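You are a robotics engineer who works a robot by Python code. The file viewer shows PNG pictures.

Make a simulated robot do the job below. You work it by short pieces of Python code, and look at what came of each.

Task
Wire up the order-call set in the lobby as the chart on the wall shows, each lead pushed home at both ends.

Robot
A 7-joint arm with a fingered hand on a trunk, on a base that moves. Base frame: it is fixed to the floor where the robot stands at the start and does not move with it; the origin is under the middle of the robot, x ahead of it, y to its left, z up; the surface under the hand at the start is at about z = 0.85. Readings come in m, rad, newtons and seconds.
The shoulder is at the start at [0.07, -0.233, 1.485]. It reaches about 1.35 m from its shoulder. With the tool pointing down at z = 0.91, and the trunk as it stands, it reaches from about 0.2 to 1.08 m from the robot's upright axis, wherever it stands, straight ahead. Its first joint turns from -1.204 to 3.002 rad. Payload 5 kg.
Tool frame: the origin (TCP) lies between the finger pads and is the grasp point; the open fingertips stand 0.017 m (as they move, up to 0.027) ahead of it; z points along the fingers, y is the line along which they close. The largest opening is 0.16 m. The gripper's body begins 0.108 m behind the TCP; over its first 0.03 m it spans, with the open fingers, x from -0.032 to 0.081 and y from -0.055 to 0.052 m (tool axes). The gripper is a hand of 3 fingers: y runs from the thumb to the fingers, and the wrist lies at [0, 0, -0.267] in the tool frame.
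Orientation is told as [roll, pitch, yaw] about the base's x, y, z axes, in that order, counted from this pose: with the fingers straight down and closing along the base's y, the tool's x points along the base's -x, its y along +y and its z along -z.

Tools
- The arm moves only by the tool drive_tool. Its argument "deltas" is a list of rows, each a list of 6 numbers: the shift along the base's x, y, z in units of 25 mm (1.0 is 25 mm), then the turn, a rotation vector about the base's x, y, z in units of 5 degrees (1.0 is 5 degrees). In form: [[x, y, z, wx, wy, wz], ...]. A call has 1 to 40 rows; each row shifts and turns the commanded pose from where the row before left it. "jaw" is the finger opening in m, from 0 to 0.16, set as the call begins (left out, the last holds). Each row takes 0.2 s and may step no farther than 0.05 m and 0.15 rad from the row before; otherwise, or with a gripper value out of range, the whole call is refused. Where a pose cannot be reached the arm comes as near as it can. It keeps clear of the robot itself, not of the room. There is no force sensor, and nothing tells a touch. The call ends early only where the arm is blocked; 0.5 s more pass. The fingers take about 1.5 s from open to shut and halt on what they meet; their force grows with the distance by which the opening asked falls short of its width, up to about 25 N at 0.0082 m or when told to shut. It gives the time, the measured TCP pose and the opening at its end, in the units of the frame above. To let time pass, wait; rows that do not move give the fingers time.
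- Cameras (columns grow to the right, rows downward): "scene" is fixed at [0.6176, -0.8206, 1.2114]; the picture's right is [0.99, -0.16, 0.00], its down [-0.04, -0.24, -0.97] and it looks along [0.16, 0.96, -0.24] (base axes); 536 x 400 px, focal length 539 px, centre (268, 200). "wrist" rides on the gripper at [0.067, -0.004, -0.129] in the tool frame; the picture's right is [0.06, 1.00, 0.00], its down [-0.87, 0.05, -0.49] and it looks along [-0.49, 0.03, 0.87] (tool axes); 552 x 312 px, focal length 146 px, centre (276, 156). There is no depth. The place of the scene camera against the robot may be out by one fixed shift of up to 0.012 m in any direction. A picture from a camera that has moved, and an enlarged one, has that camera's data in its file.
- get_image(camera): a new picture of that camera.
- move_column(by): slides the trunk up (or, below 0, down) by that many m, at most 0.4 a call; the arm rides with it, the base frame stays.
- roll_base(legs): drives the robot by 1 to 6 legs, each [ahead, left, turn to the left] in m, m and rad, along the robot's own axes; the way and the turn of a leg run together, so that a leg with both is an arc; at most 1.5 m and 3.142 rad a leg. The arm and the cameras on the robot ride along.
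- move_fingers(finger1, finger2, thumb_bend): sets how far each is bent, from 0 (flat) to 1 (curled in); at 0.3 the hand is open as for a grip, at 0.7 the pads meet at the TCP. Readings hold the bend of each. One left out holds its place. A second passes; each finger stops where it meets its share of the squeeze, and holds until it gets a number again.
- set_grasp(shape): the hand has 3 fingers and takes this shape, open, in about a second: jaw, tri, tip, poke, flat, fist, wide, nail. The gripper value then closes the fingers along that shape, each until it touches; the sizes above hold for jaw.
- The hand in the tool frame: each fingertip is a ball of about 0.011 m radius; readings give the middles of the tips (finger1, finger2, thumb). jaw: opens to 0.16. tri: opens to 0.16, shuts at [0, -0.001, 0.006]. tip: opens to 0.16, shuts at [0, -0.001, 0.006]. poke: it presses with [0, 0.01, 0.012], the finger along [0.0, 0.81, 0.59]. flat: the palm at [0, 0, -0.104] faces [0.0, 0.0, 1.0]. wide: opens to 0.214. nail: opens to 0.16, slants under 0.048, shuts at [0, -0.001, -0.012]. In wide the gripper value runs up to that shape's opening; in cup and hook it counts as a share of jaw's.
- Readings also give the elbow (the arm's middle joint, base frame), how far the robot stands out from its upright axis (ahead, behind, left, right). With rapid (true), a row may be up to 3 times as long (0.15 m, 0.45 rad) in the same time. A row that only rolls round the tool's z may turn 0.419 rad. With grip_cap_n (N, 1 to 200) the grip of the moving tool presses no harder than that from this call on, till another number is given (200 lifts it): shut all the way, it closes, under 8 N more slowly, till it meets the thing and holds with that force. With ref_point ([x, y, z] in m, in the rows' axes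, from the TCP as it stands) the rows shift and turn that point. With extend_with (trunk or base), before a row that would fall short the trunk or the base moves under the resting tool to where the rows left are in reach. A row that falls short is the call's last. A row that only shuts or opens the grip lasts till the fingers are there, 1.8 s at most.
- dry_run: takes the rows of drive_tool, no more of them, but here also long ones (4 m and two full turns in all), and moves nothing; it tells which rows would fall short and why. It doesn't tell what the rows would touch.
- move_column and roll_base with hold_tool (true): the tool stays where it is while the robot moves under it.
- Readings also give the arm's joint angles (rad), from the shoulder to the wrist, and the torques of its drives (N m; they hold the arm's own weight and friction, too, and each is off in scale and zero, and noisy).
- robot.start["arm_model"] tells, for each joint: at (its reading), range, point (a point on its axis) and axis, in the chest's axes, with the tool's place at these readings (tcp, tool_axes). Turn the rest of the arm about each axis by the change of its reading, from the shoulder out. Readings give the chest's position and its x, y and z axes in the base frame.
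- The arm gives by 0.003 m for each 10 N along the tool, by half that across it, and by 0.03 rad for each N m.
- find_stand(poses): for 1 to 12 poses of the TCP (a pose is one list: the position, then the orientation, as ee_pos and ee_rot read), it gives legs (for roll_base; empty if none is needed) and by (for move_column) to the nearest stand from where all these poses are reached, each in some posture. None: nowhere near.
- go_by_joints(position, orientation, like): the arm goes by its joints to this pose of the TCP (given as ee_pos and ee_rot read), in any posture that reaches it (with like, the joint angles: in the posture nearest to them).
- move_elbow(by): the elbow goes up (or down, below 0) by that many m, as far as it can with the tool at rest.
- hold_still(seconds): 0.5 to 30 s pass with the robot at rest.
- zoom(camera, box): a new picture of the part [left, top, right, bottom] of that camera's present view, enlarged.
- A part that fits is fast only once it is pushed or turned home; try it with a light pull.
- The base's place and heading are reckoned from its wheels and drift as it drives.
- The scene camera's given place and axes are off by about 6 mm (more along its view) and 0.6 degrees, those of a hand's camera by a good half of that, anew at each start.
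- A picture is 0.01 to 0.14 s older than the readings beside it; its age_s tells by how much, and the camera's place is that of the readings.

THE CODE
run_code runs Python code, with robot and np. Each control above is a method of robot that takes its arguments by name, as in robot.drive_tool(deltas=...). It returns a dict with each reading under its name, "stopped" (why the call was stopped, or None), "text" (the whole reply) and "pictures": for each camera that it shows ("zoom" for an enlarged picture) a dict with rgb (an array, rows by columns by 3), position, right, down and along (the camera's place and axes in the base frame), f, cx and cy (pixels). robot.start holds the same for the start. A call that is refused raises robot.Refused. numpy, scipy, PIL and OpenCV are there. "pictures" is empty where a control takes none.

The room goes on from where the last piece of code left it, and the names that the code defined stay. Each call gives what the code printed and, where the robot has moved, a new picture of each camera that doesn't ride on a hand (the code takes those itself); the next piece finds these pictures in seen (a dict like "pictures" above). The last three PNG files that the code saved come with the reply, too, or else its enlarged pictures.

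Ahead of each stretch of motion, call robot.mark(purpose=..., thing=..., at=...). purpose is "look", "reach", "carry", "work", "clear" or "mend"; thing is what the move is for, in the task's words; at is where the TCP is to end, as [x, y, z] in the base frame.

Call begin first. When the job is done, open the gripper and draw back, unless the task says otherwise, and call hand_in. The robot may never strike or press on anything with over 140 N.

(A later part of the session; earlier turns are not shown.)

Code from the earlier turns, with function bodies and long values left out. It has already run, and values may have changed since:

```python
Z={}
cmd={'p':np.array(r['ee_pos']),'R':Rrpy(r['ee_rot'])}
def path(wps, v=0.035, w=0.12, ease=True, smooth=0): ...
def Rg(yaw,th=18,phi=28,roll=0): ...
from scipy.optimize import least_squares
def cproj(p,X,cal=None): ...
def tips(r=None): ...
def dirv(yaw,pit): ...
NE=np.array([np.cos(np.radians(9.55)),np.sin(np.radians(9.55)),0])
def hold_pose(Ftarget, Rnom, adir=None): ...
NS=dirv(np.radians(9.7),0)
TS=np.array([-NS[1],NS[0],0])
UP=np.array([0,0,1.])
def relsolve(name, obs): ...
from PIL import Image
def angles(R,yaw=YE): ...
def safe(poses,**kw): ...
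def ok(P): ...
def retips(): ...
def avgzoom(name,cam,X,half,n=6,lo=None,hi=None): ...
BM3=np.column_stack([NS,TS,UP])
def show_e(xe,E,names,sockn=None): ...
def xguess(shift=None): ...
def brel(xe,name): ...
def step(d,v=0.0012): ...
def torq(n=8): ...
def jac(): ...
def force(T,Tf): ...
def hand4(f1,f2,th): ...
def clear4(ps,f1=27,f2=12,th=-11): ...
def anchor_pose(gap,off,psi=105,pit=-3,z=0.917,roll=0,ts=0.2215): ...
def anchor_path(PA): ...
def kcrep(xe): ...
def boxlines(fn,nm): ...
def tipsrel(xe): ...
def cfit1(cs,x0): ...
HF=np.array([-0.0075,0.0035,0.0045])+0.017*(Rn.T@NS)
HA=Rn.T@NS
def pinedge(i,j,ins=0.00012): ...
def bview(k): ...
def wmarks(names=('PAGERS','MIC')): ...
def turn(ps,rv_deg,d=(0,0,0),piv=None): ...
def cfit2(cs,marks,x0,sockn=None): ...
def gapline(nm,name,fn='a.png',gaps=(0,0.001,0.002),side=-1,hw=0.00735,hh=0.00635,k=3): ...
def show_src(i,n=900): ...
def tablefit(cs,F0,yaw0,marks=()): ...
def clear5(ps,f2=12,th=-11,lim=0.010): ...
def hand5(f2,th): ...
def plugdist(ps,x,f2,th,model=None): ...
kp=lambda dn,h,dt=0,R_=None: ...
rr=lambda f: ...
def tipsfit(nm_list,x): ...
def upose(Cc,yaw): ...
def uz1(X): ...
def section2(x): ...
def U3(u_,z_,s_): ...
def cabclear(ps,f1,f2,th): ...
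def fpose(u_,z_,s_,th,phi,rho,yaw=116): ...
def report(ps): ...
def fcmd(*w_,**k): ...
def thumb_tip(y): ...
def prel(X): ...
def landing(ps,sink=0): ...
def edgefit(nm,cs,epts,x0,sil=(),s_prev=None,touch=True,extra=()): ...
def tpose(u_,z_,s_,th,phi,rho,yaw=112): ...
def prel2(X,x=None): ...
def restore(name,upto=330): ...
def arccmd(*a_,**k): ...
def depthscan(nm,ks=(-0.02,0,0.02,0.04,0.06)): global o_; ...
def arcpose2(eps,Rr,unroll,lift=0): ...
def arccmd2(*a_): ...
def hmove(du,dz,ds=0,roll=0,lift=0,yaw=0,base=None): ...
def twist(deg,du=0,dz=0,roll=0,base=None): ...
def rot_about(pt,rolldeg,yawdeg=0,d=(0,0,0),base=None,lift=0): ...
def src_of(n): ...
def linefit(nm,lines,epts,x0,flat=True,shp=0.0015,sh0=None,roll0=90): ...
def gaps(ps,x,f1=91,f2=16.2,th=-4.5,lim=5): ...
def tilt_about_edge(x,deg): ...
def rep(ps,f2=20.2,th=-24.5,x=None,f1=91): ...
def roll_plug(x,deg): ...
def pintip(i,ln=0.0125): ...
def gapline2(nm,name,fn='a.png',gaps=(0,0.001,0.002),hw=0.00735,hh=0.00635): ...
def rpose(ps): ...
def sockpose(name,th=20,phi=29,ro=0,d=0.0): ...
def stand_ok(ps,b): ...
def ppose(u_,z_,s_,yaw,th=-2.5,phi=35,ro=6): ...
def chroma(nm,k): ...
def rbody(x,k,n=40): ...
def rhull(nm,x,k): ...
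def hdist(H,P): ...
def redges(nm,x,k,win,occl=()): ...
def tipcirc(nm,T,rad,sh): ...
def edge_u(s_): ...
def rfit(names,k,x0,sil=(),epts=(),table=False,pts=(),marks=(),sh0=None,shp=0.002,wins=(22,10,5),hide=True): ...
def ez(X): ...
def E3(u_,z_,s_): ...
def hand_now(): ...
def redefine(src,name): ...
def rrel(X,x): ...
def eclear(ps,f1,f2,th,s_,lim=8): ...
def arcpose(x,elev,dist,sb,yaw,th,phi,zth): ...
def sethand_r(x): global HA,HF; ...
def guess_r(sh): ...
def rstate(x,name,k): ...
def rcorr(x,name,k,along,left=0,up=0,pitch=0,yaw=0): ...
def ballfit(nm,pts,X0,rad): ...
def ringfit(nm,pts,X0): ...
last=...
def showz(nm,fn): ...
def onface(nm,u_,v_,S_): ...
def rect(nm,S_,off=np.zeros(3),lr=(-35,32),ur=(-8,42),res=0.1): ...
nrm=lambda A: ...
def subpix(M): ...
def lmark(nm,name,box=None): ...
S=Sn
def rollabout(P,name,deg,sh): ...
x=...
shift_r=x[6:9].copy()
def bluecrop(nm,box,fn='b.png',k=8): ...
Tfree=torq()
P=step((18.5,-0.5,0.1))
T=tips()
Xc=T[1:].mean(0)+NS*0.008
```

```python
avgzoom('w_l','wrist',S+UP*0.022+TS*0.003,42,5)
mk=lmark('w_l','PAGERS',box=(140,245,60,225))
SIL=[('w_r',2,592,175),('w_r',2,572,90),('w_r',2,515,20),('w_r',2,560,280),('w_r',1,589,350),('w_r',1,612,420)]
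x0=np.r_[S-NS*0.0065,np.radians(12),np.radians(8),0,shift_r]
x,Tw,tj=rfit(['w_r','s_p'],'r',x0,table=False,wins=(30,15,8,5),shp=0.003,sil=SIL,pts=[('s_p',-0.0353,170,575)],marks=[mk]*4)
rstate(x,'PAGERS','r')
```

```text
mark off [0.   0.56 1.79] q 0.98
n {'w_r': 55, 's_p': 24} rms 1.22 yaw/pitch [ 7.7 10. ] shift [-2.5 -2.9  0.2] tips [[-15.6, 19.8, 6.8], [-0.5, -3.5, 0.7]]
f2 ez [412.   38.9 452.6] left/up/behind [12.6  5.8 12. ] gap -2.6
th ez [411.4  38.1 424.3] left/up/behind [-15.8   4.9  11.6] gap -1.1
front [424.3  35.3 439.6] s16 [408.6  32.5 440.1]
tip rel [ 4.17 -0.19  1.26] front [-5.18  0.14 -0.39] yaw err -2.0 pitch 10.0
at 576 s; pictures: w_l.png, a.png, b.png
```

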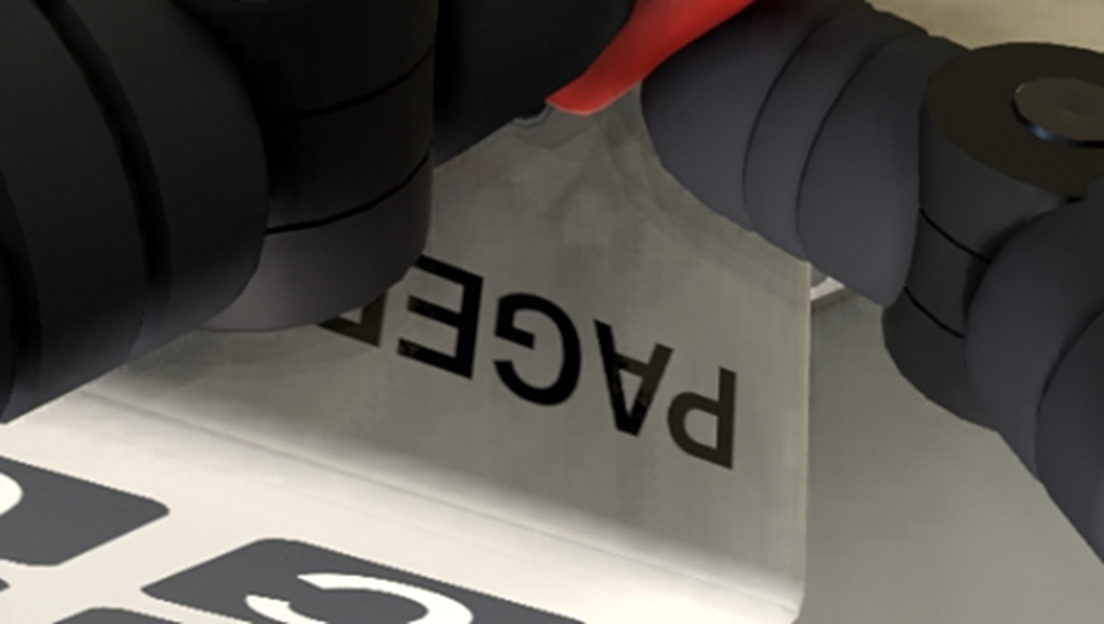

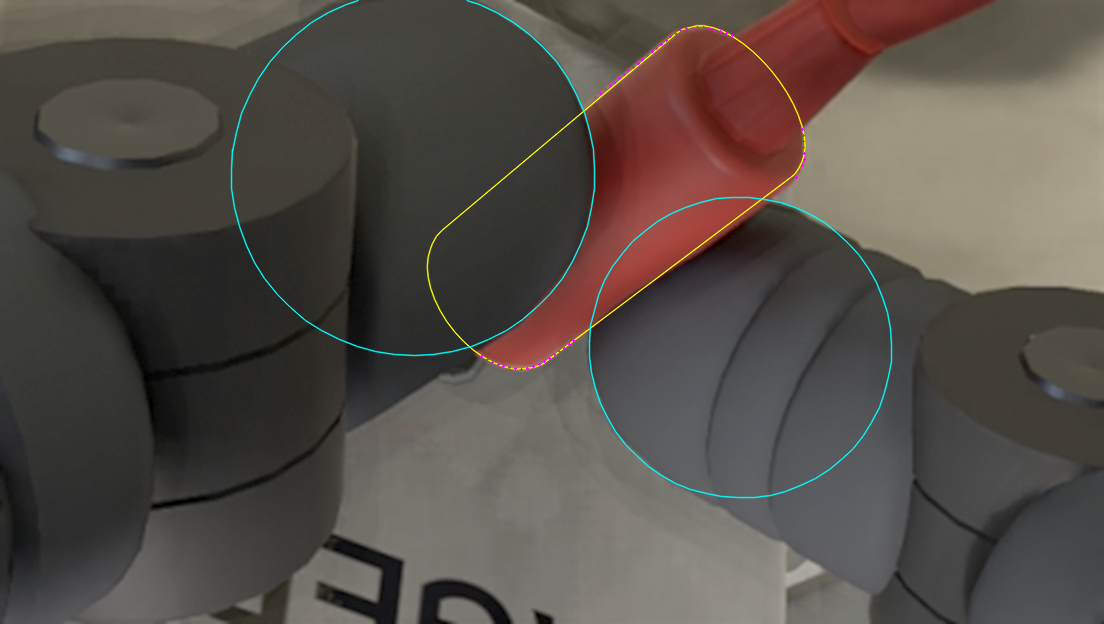

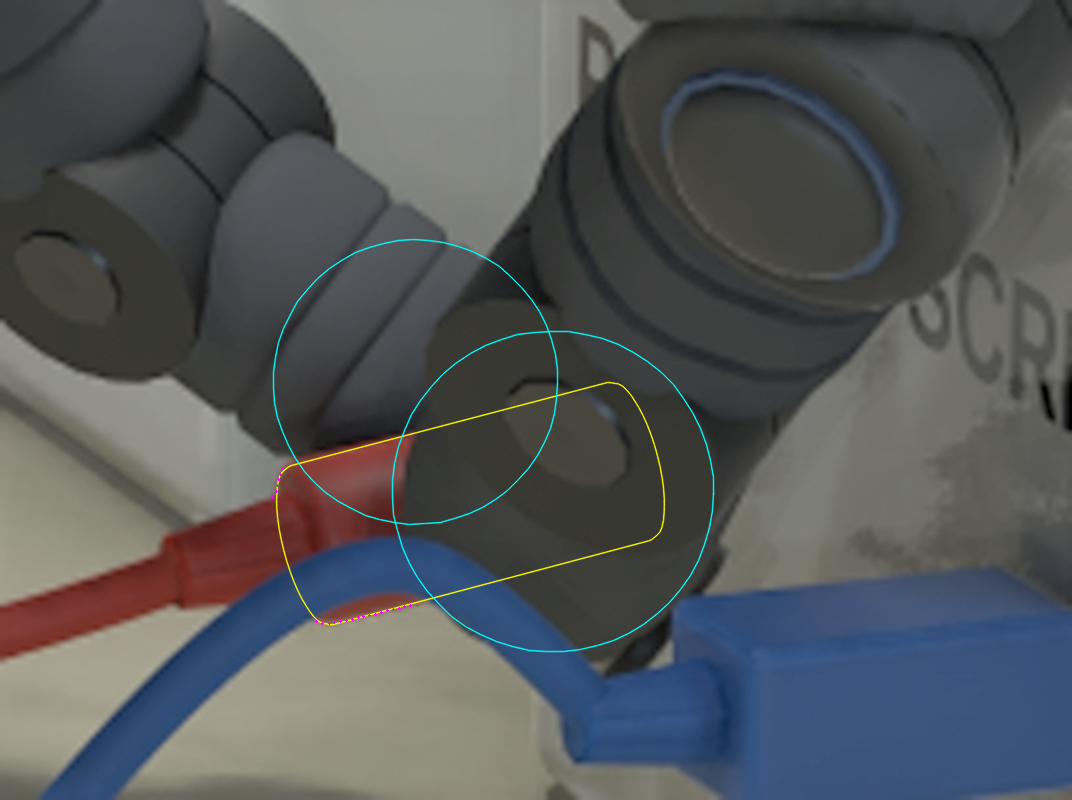

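```python
import re
import linecache
N=max(int(k[4:]) for k in linecache.cache if re.fullmatch(r'code\d+',k)); print(N)
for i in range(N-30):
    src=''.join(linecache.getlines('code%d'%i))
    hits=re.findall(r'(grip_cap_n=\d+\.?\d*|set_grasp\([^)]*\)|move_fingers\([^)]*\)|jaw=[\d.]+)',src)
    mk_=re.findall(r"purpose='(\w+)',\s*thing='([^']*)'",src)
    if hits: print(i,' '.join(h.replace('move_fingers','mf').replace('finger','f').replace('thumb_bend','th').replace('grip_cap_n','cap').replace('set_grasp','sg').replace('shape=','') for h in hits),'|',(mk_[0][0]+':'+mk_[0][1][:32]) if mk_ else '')
```

```text
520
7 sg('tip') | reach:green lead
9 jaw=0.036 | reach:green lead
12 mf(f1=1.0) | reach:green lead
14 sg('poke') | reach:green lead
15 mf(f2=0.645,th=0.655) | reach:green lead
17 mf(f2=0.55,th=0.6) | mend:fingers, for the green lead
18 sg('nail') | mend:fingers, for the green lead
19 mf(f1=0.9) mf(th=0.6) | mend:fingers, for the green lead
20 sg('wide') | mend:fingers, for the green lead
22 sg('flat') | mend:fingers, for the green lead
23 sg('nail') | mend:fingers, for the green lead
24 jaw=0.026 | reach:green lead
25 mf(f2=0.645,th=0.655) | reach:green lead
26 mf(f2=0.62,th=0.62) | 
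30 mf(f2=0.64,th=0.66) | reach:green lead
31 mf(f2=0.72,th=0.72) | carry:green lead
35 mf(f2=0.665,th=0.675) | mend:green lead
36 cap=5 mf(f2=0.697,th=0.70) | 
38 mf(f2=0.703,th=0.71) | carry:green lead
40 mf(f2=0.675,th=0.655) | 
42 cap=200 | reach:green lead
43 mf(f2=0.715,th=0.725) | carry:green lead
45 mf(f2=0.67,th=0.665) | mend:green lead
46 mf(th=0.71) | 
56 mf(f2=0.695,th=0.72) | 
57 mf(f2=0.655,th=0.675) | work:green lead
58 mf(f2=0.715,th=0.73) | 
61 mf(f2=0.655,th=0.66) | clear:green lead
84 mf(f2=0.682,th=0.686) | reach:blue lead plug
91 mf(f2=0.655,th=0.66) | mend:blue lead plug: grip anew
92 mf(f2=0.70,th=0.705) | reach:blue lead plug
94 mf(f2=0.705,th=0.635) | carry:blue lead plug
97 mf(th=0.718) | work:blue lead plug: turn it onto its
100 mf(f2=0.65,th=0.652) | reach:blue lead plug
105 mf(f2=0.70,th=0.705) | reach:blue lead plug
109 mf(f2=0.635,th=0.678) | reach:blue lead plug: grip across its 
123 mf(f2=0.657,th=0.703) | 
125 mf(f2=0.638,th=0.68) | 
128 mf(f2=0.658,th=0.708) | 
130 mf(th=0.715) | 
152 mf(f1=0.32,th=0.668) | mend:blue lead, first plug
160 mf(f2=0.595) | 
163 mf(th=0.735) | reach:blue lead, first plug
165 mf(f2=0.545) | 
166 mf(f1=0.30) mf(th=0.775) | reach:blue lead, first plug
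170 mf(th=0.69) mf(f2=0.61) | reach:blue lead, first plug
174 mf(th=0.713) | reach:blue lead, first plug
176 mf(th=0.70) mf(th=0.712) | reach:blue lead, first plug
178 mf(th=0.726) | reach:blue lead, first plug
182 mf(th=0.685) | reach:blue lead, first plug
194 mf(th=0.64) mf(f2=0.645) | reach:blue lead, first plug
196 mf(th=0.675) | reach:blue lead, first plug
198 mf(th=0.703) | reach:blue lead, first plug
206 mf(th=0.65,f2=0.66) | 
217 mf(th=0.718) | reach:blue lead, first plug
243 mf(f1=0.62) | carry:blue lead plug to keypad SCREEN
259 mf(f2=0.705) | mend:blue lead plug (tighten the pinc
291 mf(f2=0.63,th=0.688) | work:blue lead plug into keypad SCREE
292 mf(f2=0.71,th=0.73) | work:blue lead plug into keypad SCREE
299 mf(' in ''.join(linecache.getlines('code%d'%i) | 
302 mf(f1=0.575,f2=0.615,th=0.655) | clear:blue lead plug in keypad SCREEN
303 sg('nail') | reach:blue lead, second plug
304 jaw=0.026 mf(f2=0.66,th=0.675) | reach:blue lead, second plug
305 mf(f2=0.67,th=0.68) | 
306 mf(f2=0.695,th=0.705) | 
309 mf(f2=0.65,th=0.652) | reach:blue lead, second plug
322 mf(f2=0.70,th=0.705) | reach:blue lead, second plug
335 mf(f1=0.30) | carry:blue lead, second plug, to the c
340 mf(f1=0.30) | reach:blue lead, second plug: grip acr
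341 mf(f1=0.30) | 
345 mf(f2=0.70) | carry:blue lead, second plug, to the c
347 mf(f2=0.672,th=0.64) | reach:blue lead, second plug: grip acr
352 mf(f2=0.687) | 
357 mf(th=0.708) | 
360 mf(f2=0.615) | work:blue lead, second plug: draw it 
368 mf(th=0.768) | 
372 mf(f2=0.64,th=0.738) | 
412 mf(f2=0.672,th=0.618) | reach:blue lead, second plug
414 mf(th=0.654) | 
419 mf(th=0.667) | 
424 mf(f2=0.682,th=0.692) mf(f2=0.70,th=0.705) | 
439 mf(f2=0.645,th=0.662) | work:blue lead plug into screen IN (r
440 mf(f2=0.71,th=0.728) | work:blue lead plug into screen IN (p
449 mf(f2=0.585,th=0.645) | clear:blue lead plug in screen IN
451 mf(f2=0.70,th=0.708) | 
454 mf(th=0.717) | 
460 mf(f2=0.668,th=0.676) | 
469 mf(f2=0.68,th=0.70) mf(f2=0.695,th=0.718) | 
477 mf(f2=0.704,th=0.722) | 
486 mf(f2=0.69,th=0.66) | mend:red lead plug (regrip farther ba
at 576 s; pictures: none, as the robot has not moved
```

```python
xs=x.copy()
P=step((-2.2,0,0.3))
robot.mark(purpose='mend',thing='red lead plug at keypad PAGERS (unload)',at=[float(v) for v in P[0]])
safe(path([P],v=0.0012))
print(last['bend'],last['fingertips']); retips()
J=jac(); print('force',force(torq(),Tfree))
avgzoom('w_l','wrist',S+UP*0.022+TS*0.003,42,4); mk=lmark('w_l','PAGERS',box=(140,245,60,225))
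T=tips(); Xc=T[1:].mean(0)+NS*0.008
avgzoom('s_p','scene',S-NS*0.016,17,8); avgzoom('w_r','wrist',Xc,36,6)
x,Tw,tj=rfit(['w_r','s_p'],'r',xs,table=False,wins=(30,15,8,5),shp=0.003,marks=[mk]*4)
rstate(x,'PAGERS','r')
```

```text
err mm [0.7 0.4 0.2] deg [-0.13 -0.36  0.04]
[0.3, 0.65, 0.74] [[0.0152, 0.0905, 0.0054], [-0.0155, 0.0187, 0.0074], [0.0001, -0.0034, 0.0017]]
tips [[14.8, 90.9, 5.9], [-15.6, 19.1, 6.4], [-0.7, -4.0, 0.4]]
force (array([ 2.3, -1.3, -2.5]), array([1.3, 1. , 1.9]))
mark off [-0.    0.61  1.73] q 0.98
n {'w_r': 56, 's_p': 25} rms 0.53 yaw/pitch [7.8 9.9] shift [-2.3 -2.8  0.1] tips [[-15.6, 19.1, 6.4], [-0.7, -4.0, 0.4]]
f2 ez [412.1  39.2 451.7] left/up/behind [11.8  6.1 11.9] gap -3.3
th ez [411.5  38.4 423.5] left/up/behind [-16.4   5.2  11.5] gap -0.4
front [424.4  35.3 439.5] s16 [408.6  32.6 440. ]
tip rel [ 4.21 -0.27  1.28] front [-5.14  0.04 -0.36] yaw err -1.9 pitch 9.9
at 577 s; pictures: scene, w_r.png, a.png, b.png
```

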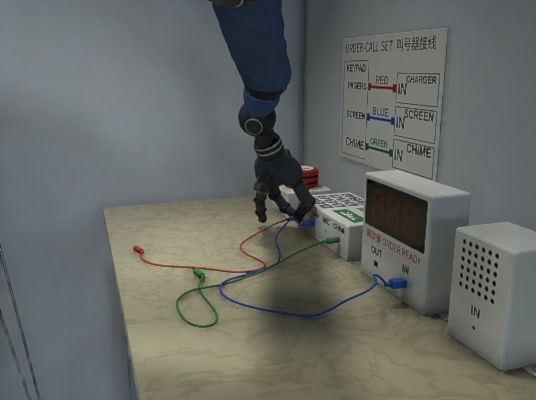

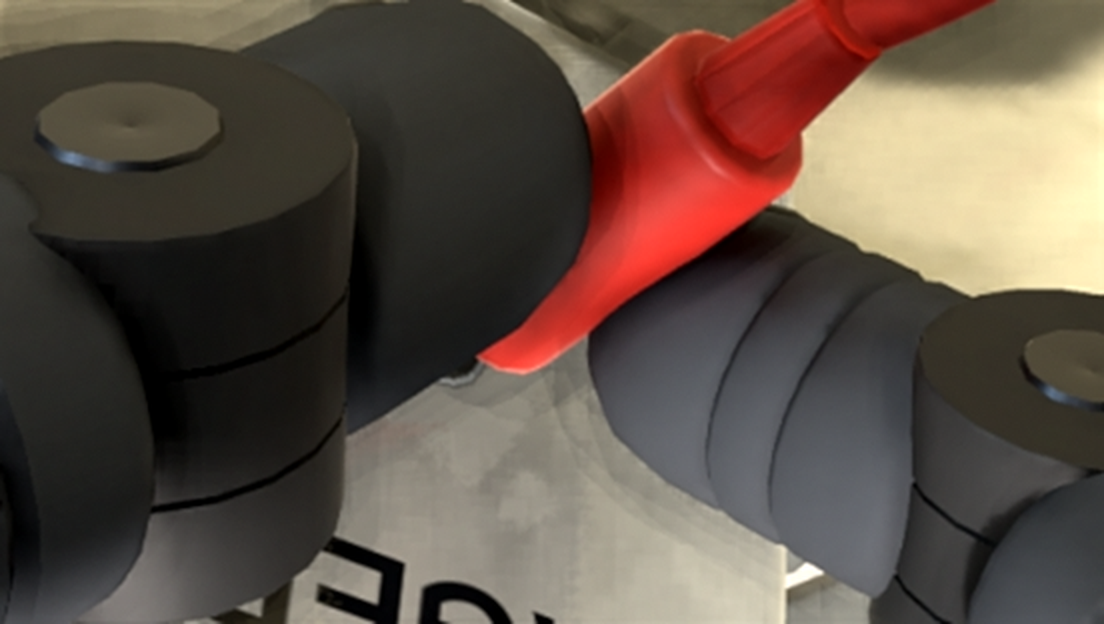

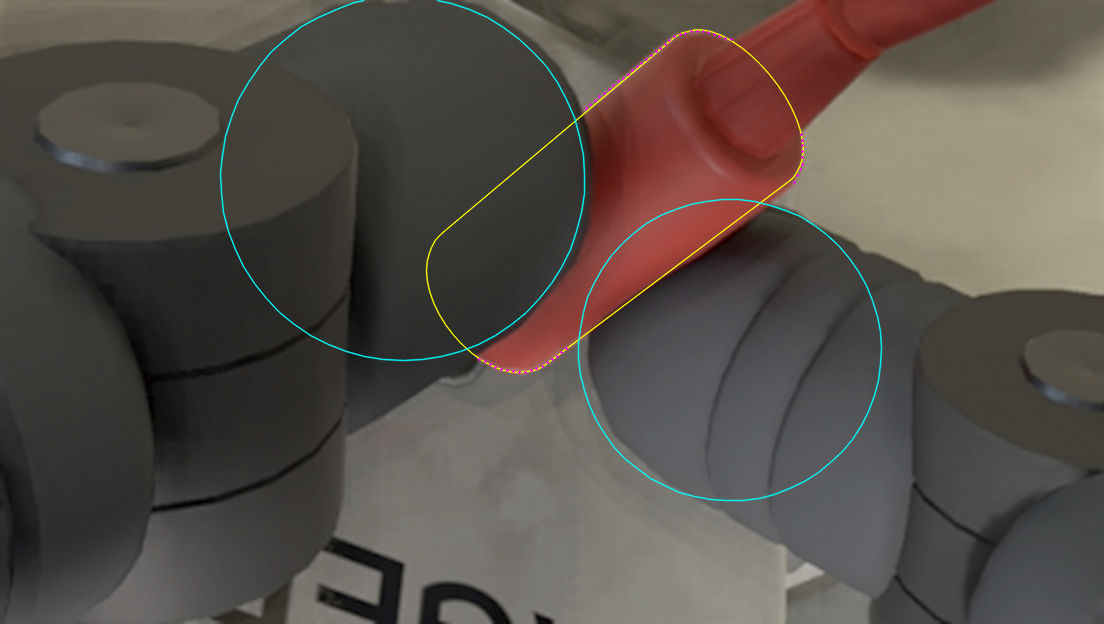

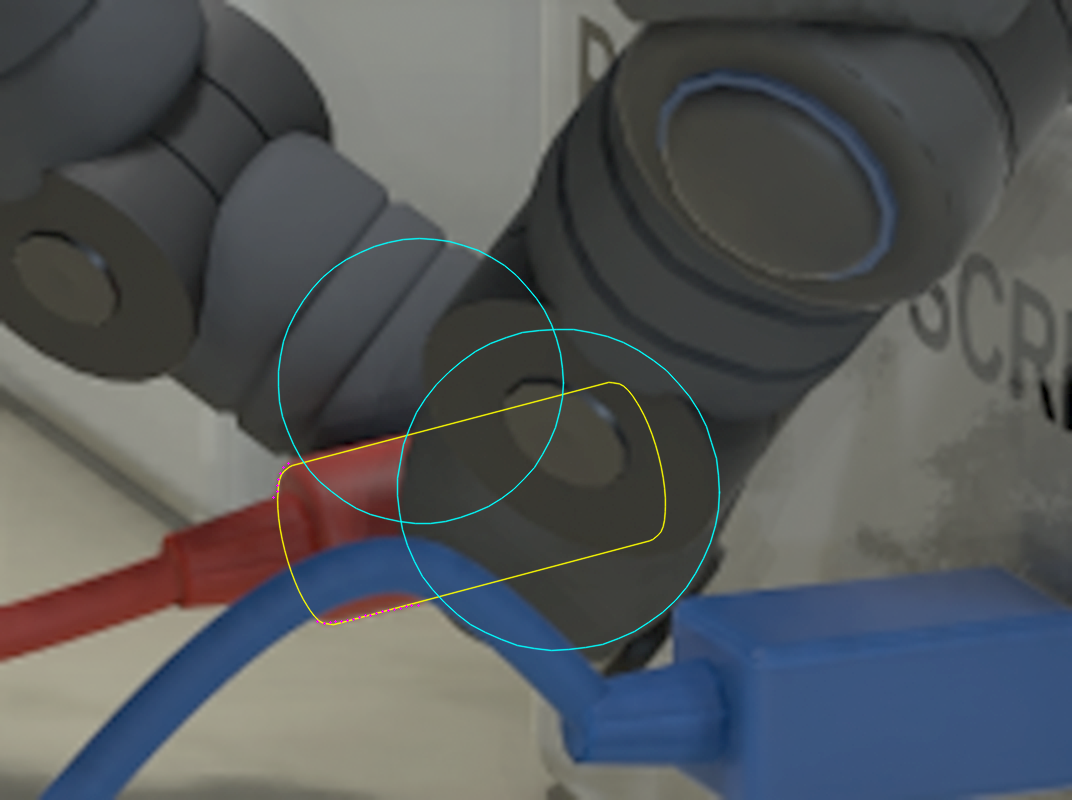

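```python
sethand_r(x); PCH=HF-HA*0.016
def ath(X,R): return (np.array(X)-R@PCH,R)
aE=dirv(np.radians(126),0); RE=hold_pose(np.zeros(3),Rg(126,15,38,-22),aE)[1]; print(angles(RE,126))
Rs=cmd['R'].copy(); X0=cmd['p']+Rs@PCH; dvE=np.array([-0.0005,-0.002,0.001]); XE=E3(2.3,6,528)
W=[ath(X0-NS*0.016,Rs),ath(X0-NS*0.05+UP*0.02,Rs),ath([0.70,0.375,0.945],Rg(40,20,38,8)),ath([0.53,0.40,0.94],Rg(98,17,38,-8)),ath(XE+UP*0.055-NE*0.004-dvE,RE),ath(XE+UP*0.020-NE*0.002-dvE,RE)]
p0=cmd['p'].copy(); P1=step((-1.5,0,-0.2)); P2=step((-5,0,-0.4))
keep=(cmd['p'].copy(),cmd['R'].copy()); cmd['p']=P2[0]; PP=[P1,P2]+path(W,v=0.02,w=0.095,smooth=0.8); cmd['p']=keep[0]
print(len(PP),ok(PP),[eclear((q[0]+dvE,q[1]),91,19,-4,530,15) for q in PP[-9:]])
print([clear4(q,90,19,-4)['top'][0] for q in PP])
```

```text
HF [-16.4   2.3  12.2] HA [-0.772 -0.582  0.257]
[ 14.9153  37.0219 -22.2525]
32 OK [{}, {}, {}, {}, {}, {'f1N': 14.4}, {'f1a': 6.6, 'f1N': 7.2}, {'f1a': 0.4, 'f1N': 6.5}, {'f1a': 0.0, 'f1b': 11.3, 'f1N': 6.1, 'f2N': 11.7}]
[8.1, 7.9, 8.2, 13.2, 22.4, 30.4, 36.4, 42.3, 48.4, 54.7, 61.2, 67.0, 67.8, 65.5, 63.4, 61.3, 59.5, 57.9, 56.5, 55.3, 54.3, 53.6, 53.0, 49.2, 41.9, 34.6, 27.6, 21.0, 12.4, -2.3, -15.4, -21.8]
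at 577 s; pictures: scene
```

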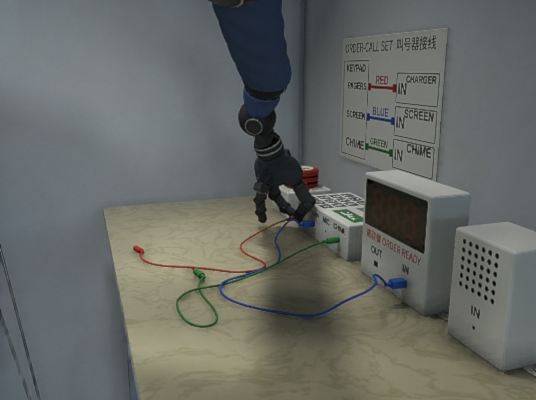

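```python
aE=dirv(np.radians(121),0); RE=hold_pose(np.zeros(3),Rg(121,15,37,-21),aE)[1]; print(angles(RE,121))
XE=E3(2.2,6,535)
W=[ath(X0-NS*0.016,Rs),ath(X0-NS*0.05+UP*0.02,Rs),ath([0.70,0.375,0.945],Rg(38,20,38,8)),ath([0.53,0.40,0.94],Rg(94,17,38,-8)),ath(XE+UP*0.055-NE*0.004-dvE,RE),ath(XE+UP*0.018-NE*0.002-dvE,RE)]
cmd['p']=P2[0]; PP=[P1,P2]+path(W,v=0.02,w=0.095,smooth=0.8); cmd['p']=keep[0]
ec=[eclear((q[0]+dvE,q[1]),91,19,-4,530,15) for q in PP[-9:]]; print(len(PP),ok(PP),ec)
if min([min(c.values()) for c in ec if c])>4:
    robot.mark(purpose='mend',thing='red lead plug: grip it anew at its rear rim',at=[float(v) for v in ath(XE-dvE,RE)[0]])
    safe(PP); retips(); print(last['joint angles'])
    T=tips(); Xc=T[1:].mean(0)
    avgzoom('w_r','wrist',Xc,46,4); avgzoom('s_r2','scene',Xc-UP*0.008,40,4)
```

```text
[ 14.9153  37.0219 -20.9944]
31 OK [{}, {}, {}, {}, {}, {}, {'f1a': 11.8}, {'f1a': 7.6, 'f1N': 14.7}, {'f1a': 7.2, 'f1N': 14.3, 'f2N': 10.0}]
err mm [ 0.8 -0.3  0.7] deg [ 0.39 -0.21  0.18]
tips [[15.2, 90.6, 5.8], [-15.2, 7.9, 1.3], [-0.1, -12.3, 4.1]]
[1.393, 0.099, -2.176, 2.246, -0.757, -0.848, -0.981]
at 584 s; pictures: scene, w_r.png, s_r2.png
```

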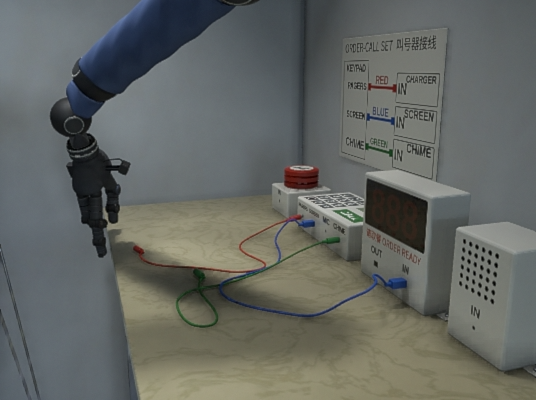

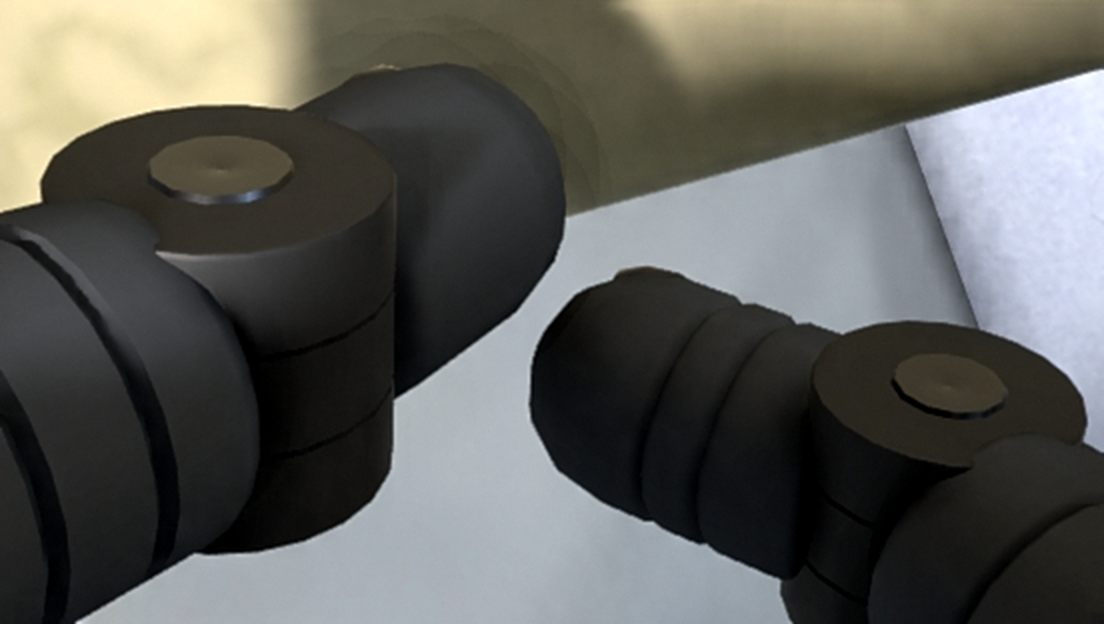

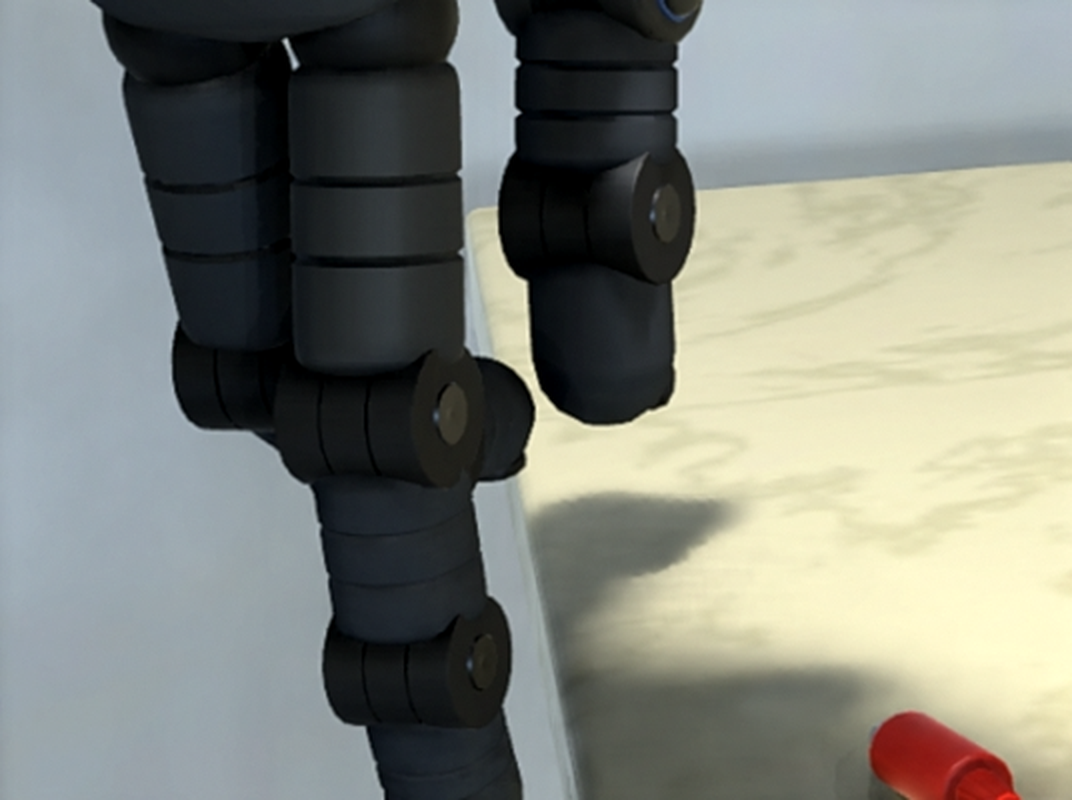

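```python
avgzoom('s_p','scene',S-NS*0.016,17,8); avgzoom('s_w','scene',S-NS*0.05,60,4)
```

```text
at 584 s; pictures: s_p.png, s_w.png
```

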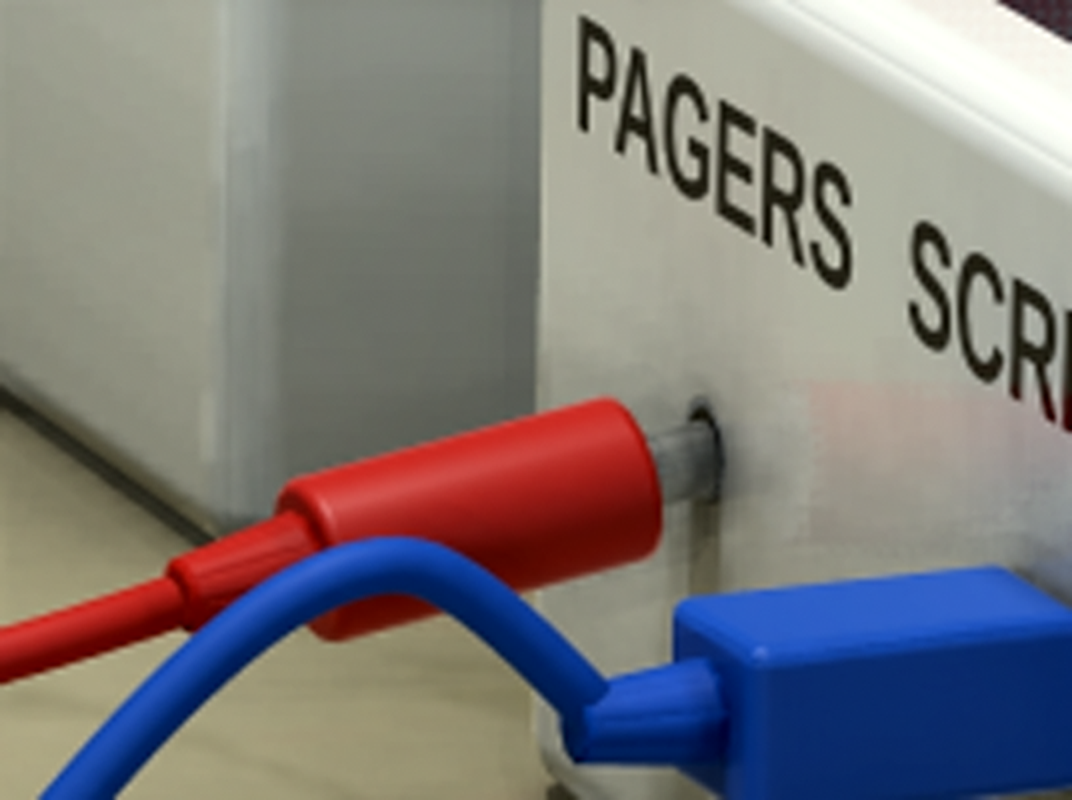

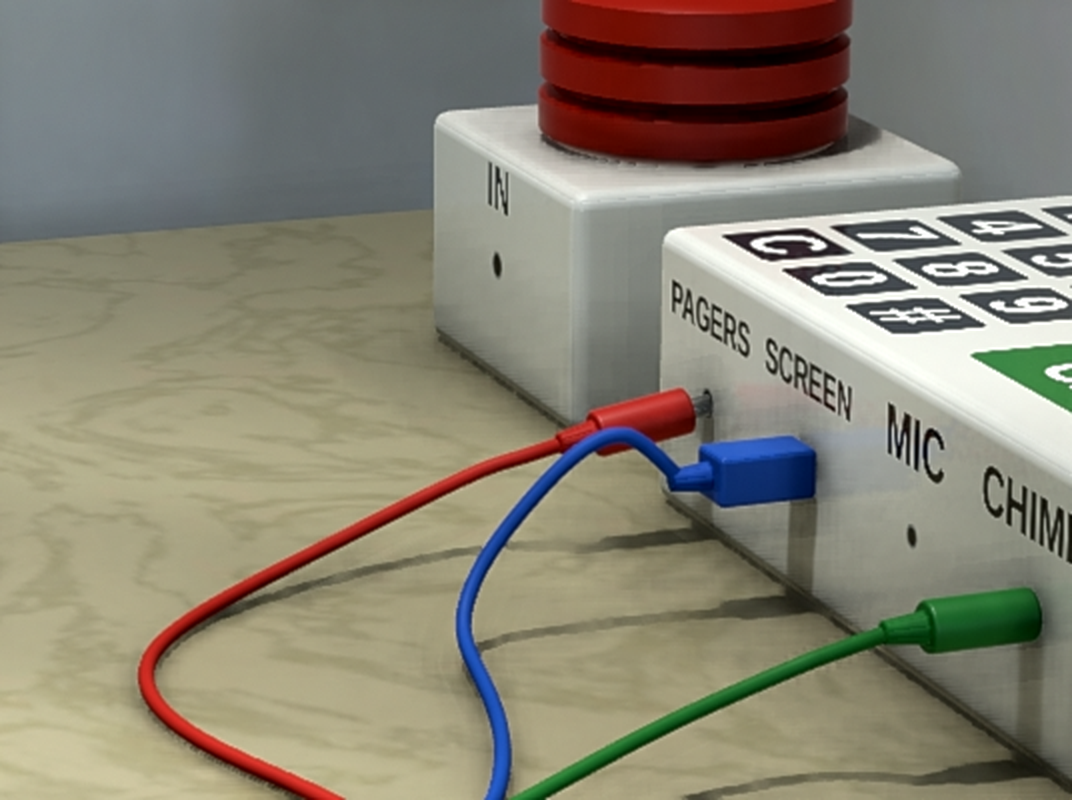

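```python
x0=xs.copy(); x0[4]=np.radians(11.5)
for it in range(3):
    E=redges('s_p',x0,'r',(15,8,5)[it],())
    def res(v):
        xx=x0.copy(); xx[:3]=S+BM3@np.array([v[0],0.0,v[1]]); xx[4]=v[2]; return hdist(rhull('s_p',xx,'r'),E)/2.5
    so=least_squares(res,[-0.005,-0.0005,0.2],x_scale=[1e-3,1e-3,0.02],loss='soft_l1'); x0[:3]=S+BM3@np.array([so.x[0],0.0,so.x[1]]); x0[4]=so.x[2]
print(len(E),np.sqrt(np.mean(so.fun**2))); rstate(x0,'PAGERS','r'); xh=x0.copy()
aH=dirv(xh[3],xh[4]); XB=xh[:3]-aH*0.0335; print((XB-S)@BM3*1000)
MID=np.array([-0.0075,0.0012,0.0047]); dvS=np.array([-0.0022,-0.0025,0.001])
for RB in (Rg(9.7,12,38,10),Rg(9.7,10,38,8),Rg(9.7,14,38,12)):
    PB=(XB-RB@MID,RB); PH=(S-NS*0.030-RB@MID,RB)
    print(clear4(PB,90,20.5,-20.7),clear4(PH,90,13,-7),[np.round((PB[0]+RB@np.array(t)/1000-S)@BM3*1000,1).tolist() for t in([-15,20.5,6],[0,-20.7,3.5],[-15,11,6.5],[0,-9,2.5])])
```

```text
142 0.7683724705519801
tip rel [ 4.05 -0.33  0.07] front [-5.3   0.   -1.58] yaw err -2.0 pitch 10.0
[-38.2705   1.1693  -7.4197]
{'keypad:thK2': 1.0, 'keypad:th2': 6.8, 'keypad:th3': 4.8, 'top': (10.0, 'thN')} {'keypad:thK2': 3.4, 'keypad:th2': 5.9, 'keypad:th3': 4.7, 'top': (17.5, 'thN')} [[-43.8, 21.1, -6.5], [-31.1, -20.9, -8.5], [-38.0, 13.6, -7.0], [-38.4, -11.7, -7.4]]
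{'keypad:thK2': 0.0, 'keypad:th2': 5.2, 'keypad:th3': 3.2, 'top': (10.6, 'thN')} {'keypad:thK2': 3.4, 'keypad:th2': 4.6, 'keypad:th3': 4.1, 'top': (18.1, 'thN')} [[-43.9, 21.1, -7.0], [-31.0, -20.8, -8.0], [-38.1, 13.6, -7.5], [-38.3, -11.7, -7.0]]
{'keypad:thK2': 2.9, 'keypad:th3': 6.5, 'top': (9.3, 'thN')} {'keypad:thK2': 3.3, 'keypad:th2': 6.9, 'keypad:th3': 5.6, 'top': (17.0, 'thN')} [[-43.8, 21.1, -5.9], [-31.2, -20.9, -9.0], [-38.0, 13.6, -6.6], [-38.4, -11.7, -7.9]]
at 584 s; pictures: none, as the robot has not moved
```

```python
for th_ in (17,20,23):
  for ph_ in (34,37):
    for ro in (10,13,16):
        RB=Rg(9.7,th_,ph_,ro); PB=(XB-RB@MID,RB); PH=(S-NS*0.030-RB@MID,RB); c1=clear4(PB,90,20.5,-20.7); c2=clear4(PH,90,13,-7)
        m=lambda c:min([v for k,v in c.items() if k!='top']+[8])
        print(th_,ph_,ro,m(c1),c1['top'],m(c2))
```

```text
17 34 10 8 (5.8, 'f1N') 7.9
17 34 13 8 (8.7, 'thN') 6.5
17 34 16 8 (7.2, 'thN') 5.0
17 37 10 6.9 (4.1, 'f1N') 7.3
17 37 13 6.7 (7.7, 'f1N') 5.3
17 37 16 6.3 (7.8, 'thN') 4.0
20 34 10 8 (2.1, 'f1N') 8
20 34 13 8 (6.0, 'f1N') 8
20 34 16 8 (7.7, 'thN') 8
20 37 10 8 (0.3, 'f1N') 8
20 37 13 8 (3.9, 'f1N') 8
20 37 16 8 (7.5, 'f1N') 7.0
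23 34 10 8 (-1.4, 'f1N') 8
23 34 13 8 (2.4, 'f1N') 8
23 34 16 8 (6.3, 'f1N') 8
23 37 10 8 (-3.5, 'f1N') 8
23 37 13 8 (0.2, 'f1N') 8
23 37 16 8 (3.9, 'f1N') 8
at 584 s; pictures: none, as the robot has not moved
```

```python
RB=Rg(9.7,18,35,13.5)
def atm(X,R): return (np.array(X)-R@MID-dvS,R)
W=[(cmd['p']+UP*0.04-NE*0.002,cmd['R'].copy()),atm([0.53,0.39,0.945],Rg(92,17,37,-8)),atm([0.70,0.36,0.945],Rg(38,18,36,8)),atm(XB-NS*0.022+UP*0.04,RB),atm(XB-NS*0.004+UP*0.016,RB),atm(XB+UP*0.004,RB)]
PP=path(W,v=0.028,w=0.12,smooth=0.8)+[atm(XB+UP*0.001,RB)]
print(len(PP),ok(PP),[eclear((q[0]+dvE,q[1]),91,20,-21,530,15) for q in PP[:6]],[clear4(q,90,20,-21)['top'][0] for q in PP])
robot.mark(purpose='reach',thing='red lead plug in keypad PAGERS (behind its rim)',at=[float(v) for v in PP[-1][0]])
last=robot.move_fingers(finger2=0.655,thumb_bend=0.66)
safe(PP); print(last['bend'],last['fingertips']); retips()
T=tips(); Xc=T[1:].mean(0)+NS*0.012
avgzoom('w_l','wrist',S+UP*0.022+TS*0.003,42,4)
avgzoom('s_p','scene',S-NS*0.028,22,6); avgzoom('w_r','wrist',Xc,46,5)
```

```text
24 OK [{'f1a': 7.7, 'f1N': 14.8}, {'f1a': 14.9}, {}, {}, {}, {}] [-13.7, 3.2, 19.8, 27.1, 34.0, 41.4, 48.4, 50.9, 51.9, 53.3, 55.0, 57.1, 59.5, 62.1, 64.9, 64.8, 61.0, 56.9, 52.9, 47.9, 34.3, 19.7, 11.3, 8.3]
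err mm [ 0.8 -2.3  1. ] deg [-0.52 -0.33  0.4 ]
[0.3, 0.65, 0.66] [[0.0152, 0.0905, 0.0054], [-0.0141, 0.0195, 0.0064], [-0.0003, -0.0204, 0.0054]]
tips [[15.1, 90.9, 5.7], [-15.3, 20.0, 6.1], [-0.4, -20.0, 3.9]]
at 590 s; pictures: scene, w_l.png, s_p.png, w_r.png
```

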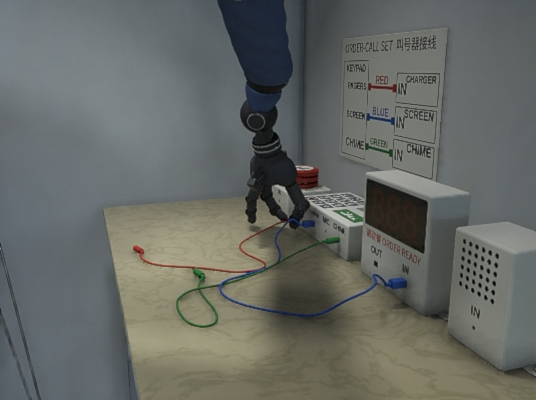

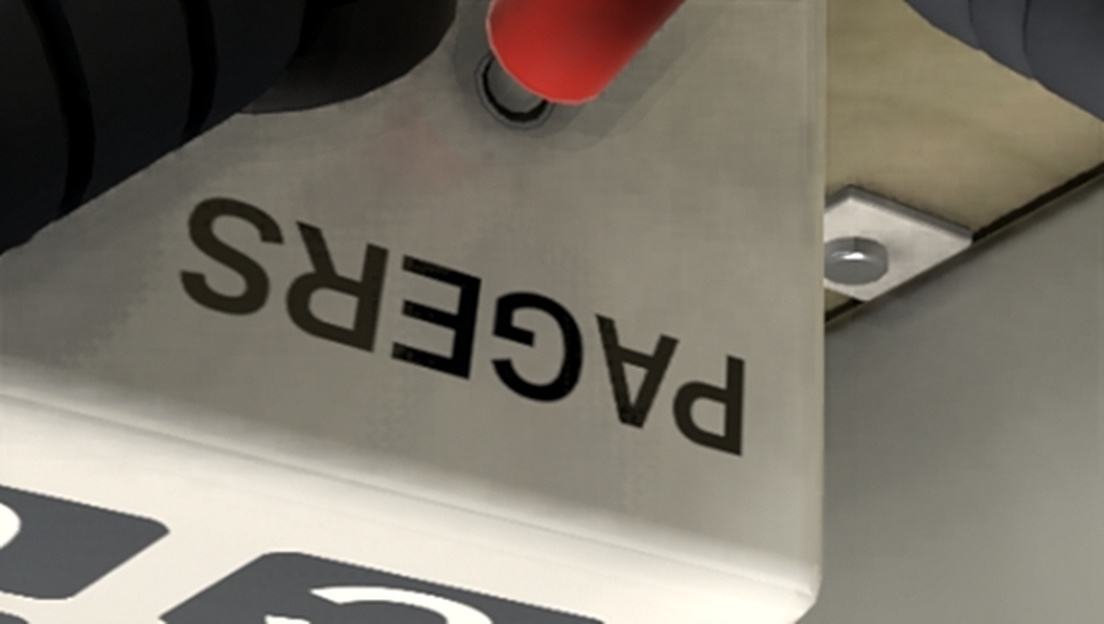

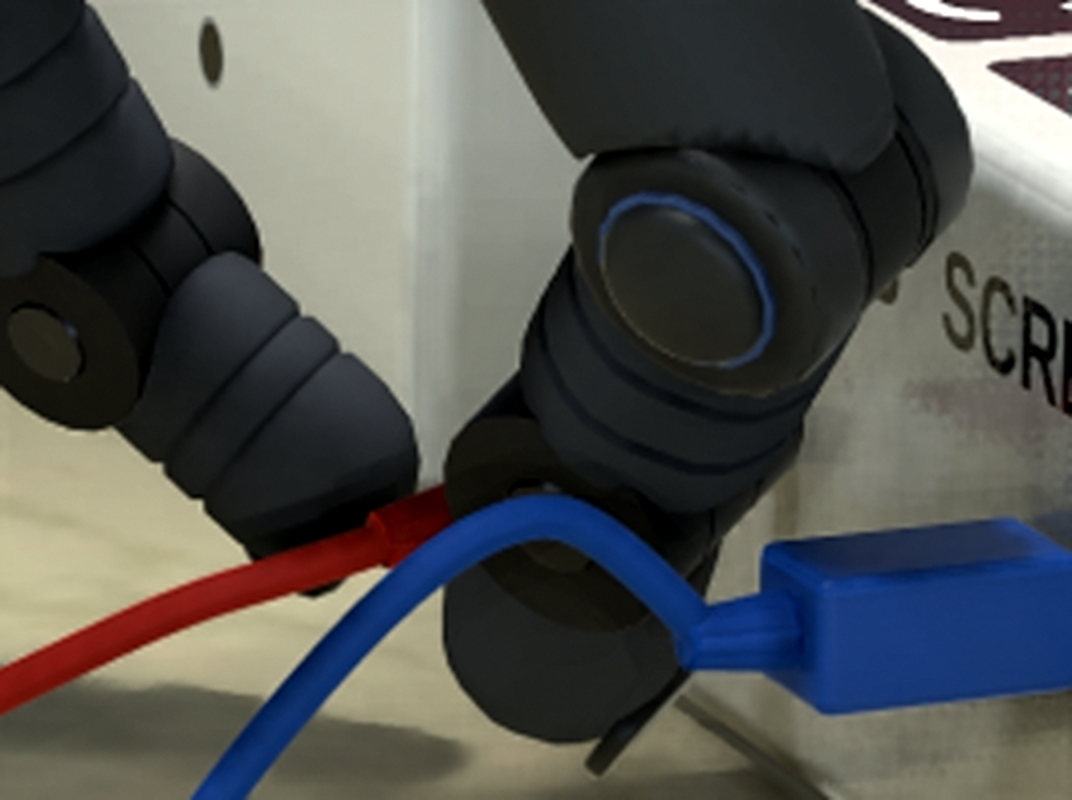

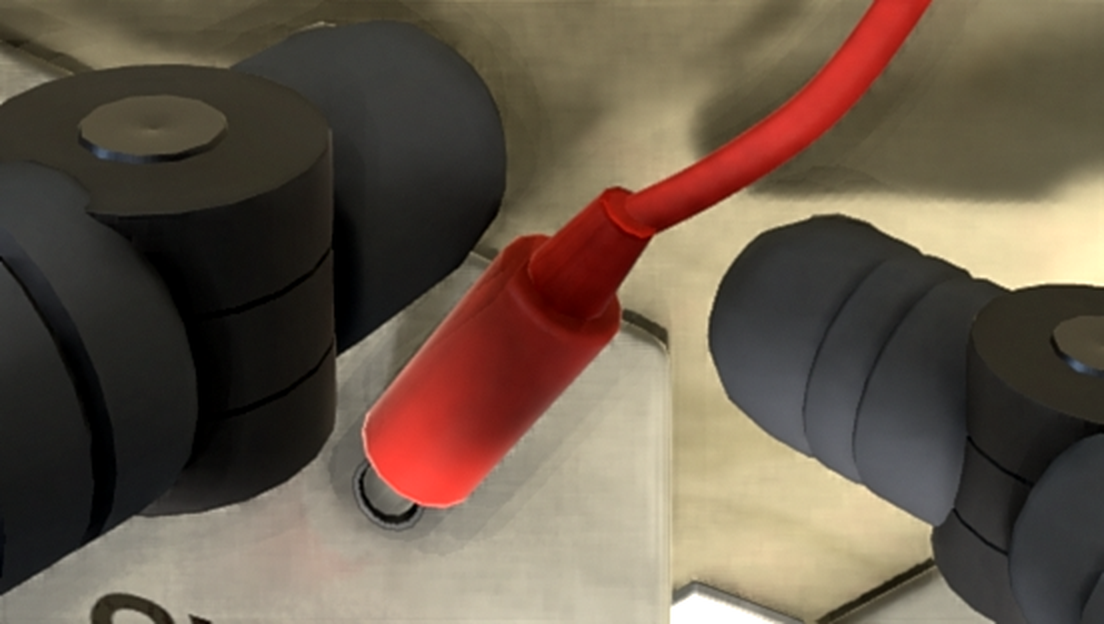

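```python
mk=lmark('w_l','PAGERS')
SIL=[('w_r',2,506,165),('w_r',2,490,95),('w_r',2,440,40),('w_r',2,480,240),('w_r',1,709,335),('w_r',1,726,265),('w_r',1,727,385),('s_p',2,443,625),('s_p',2,480,712),('s_p',2,555,743),('s_p',1,418,465),('s_p',1,395,392)]
x0=xh.copy(); x0[6:9]=[-0.002,-0.001,0]
x,Tw,tj=rfit(['w_r'],'r',x0,table=False,wins=(35,20,10,5),shp=0.003,sil=SIL,pts=[('s_p',-0.0353,378,540)],marks=[mk]*4)
rstate(x,'PAGERS','r')
p,R=hand_now()
for t in ([-15,11,6.5],[0,-9,2.5]): print(rrel(p+x[6:9]+R@np.array(t)/1000,x))
```

```text
mark off [0.   0.71 1.45] q 0.98
n {'w_r': 119} rms 0.74 yaw/pitch [12.9  8.4] shift [-2.2 -2.4  0.2] tips [[-15.6, 20.4, 6.2], [-0.5, -19.8, 5.1]]
f2 ez [388.8  30.7 459.4] left/up/behind [23.  -0.2 32.8] gap 6.5
th ez [398.8  25.7 417.9] left/up/behind [-19.   -6.3  25.8] gap 2.4
front [422.4  35.7 438.2] s16 [406.6  33.3 437.3]
tip rel [ 2.24 -0.7   1.35] front [-7.14 -1.22 -0.03] yaw err 3.2 pitch 8.4
[14.6 -1.4 28.6]
[-10.4  -3.   32.1]
at 590 s; pictures: a.png
```

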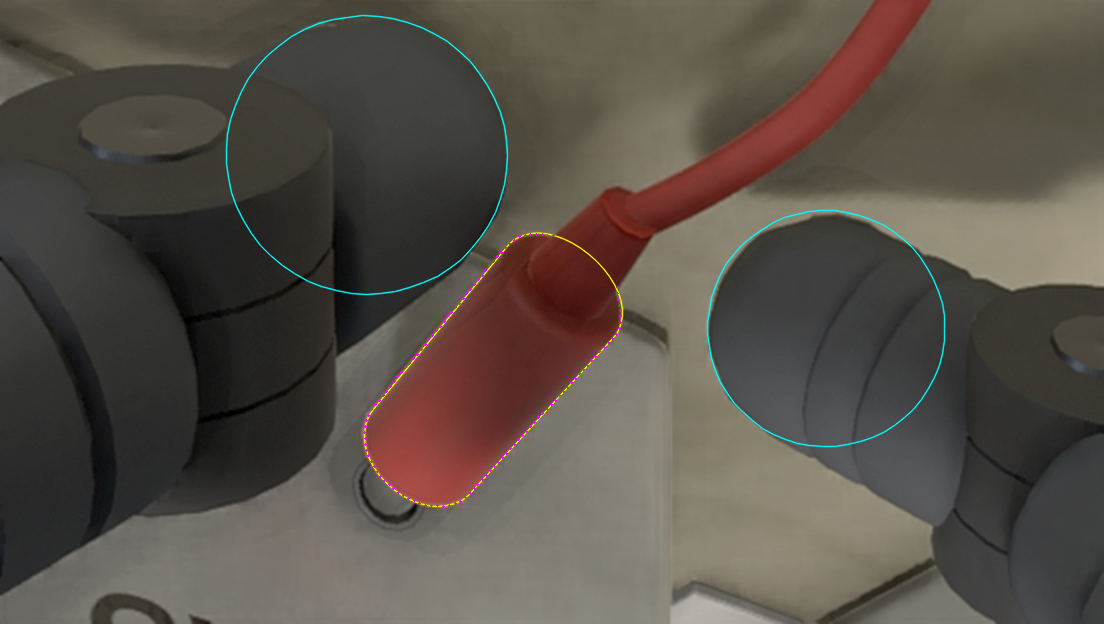

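```python
uf=cproj(Z['s_p'],xh[:3]); ub=cproj(Z['s_p'],xh[:3]-aH*0.0353); print(uf,ub)
x,Tw,tj=rfit(['w_r'],'r',x,table=False,wins=(10,5),shp=0.003,sil=SIL,pts=[('s_p',-0.0353,378,540)]*3+[('s_p',0,uf[0],uf[1])]*6,marks=[mk]*4)
rstate(x,'PAGERS','r')
p,R=hand_now()
for t in ([-15,11,6.5],[0,-9,2.5]): print(rrel(p+x[6:9]+R@np.array(t)/1000,x))
```

```text
[732.3189 448.3445] [384.8386 540.4972]
n {'w_r': 117} rms 1.52 yaw/pitch [12.4  8.7] shift [-1.4 -1.8 -0.5] tips [[-15.2, 20.5, 5.7], [-0.2, -19.7, 4.3]]
f2 ez [389.2  30.4 459.5] left/up/behind [22.2  1.2 34.2] gap 5.7
th ez [399.1  25.6 418.1] left/up/behind [-19.7  -4.7  26.9] gap 2.7
front [424.   34.4 439.1] s16 [408.2  31.9 438.3]
tip rel [3.89 0.05 0.09] front [-5.49 -0.4  -1.35] yaw err 2.7 pitch 8.7
[14.1 -0.5 29.4]
[-11.   -2.1  32.7]
at 590 s; pictures: a.png
```

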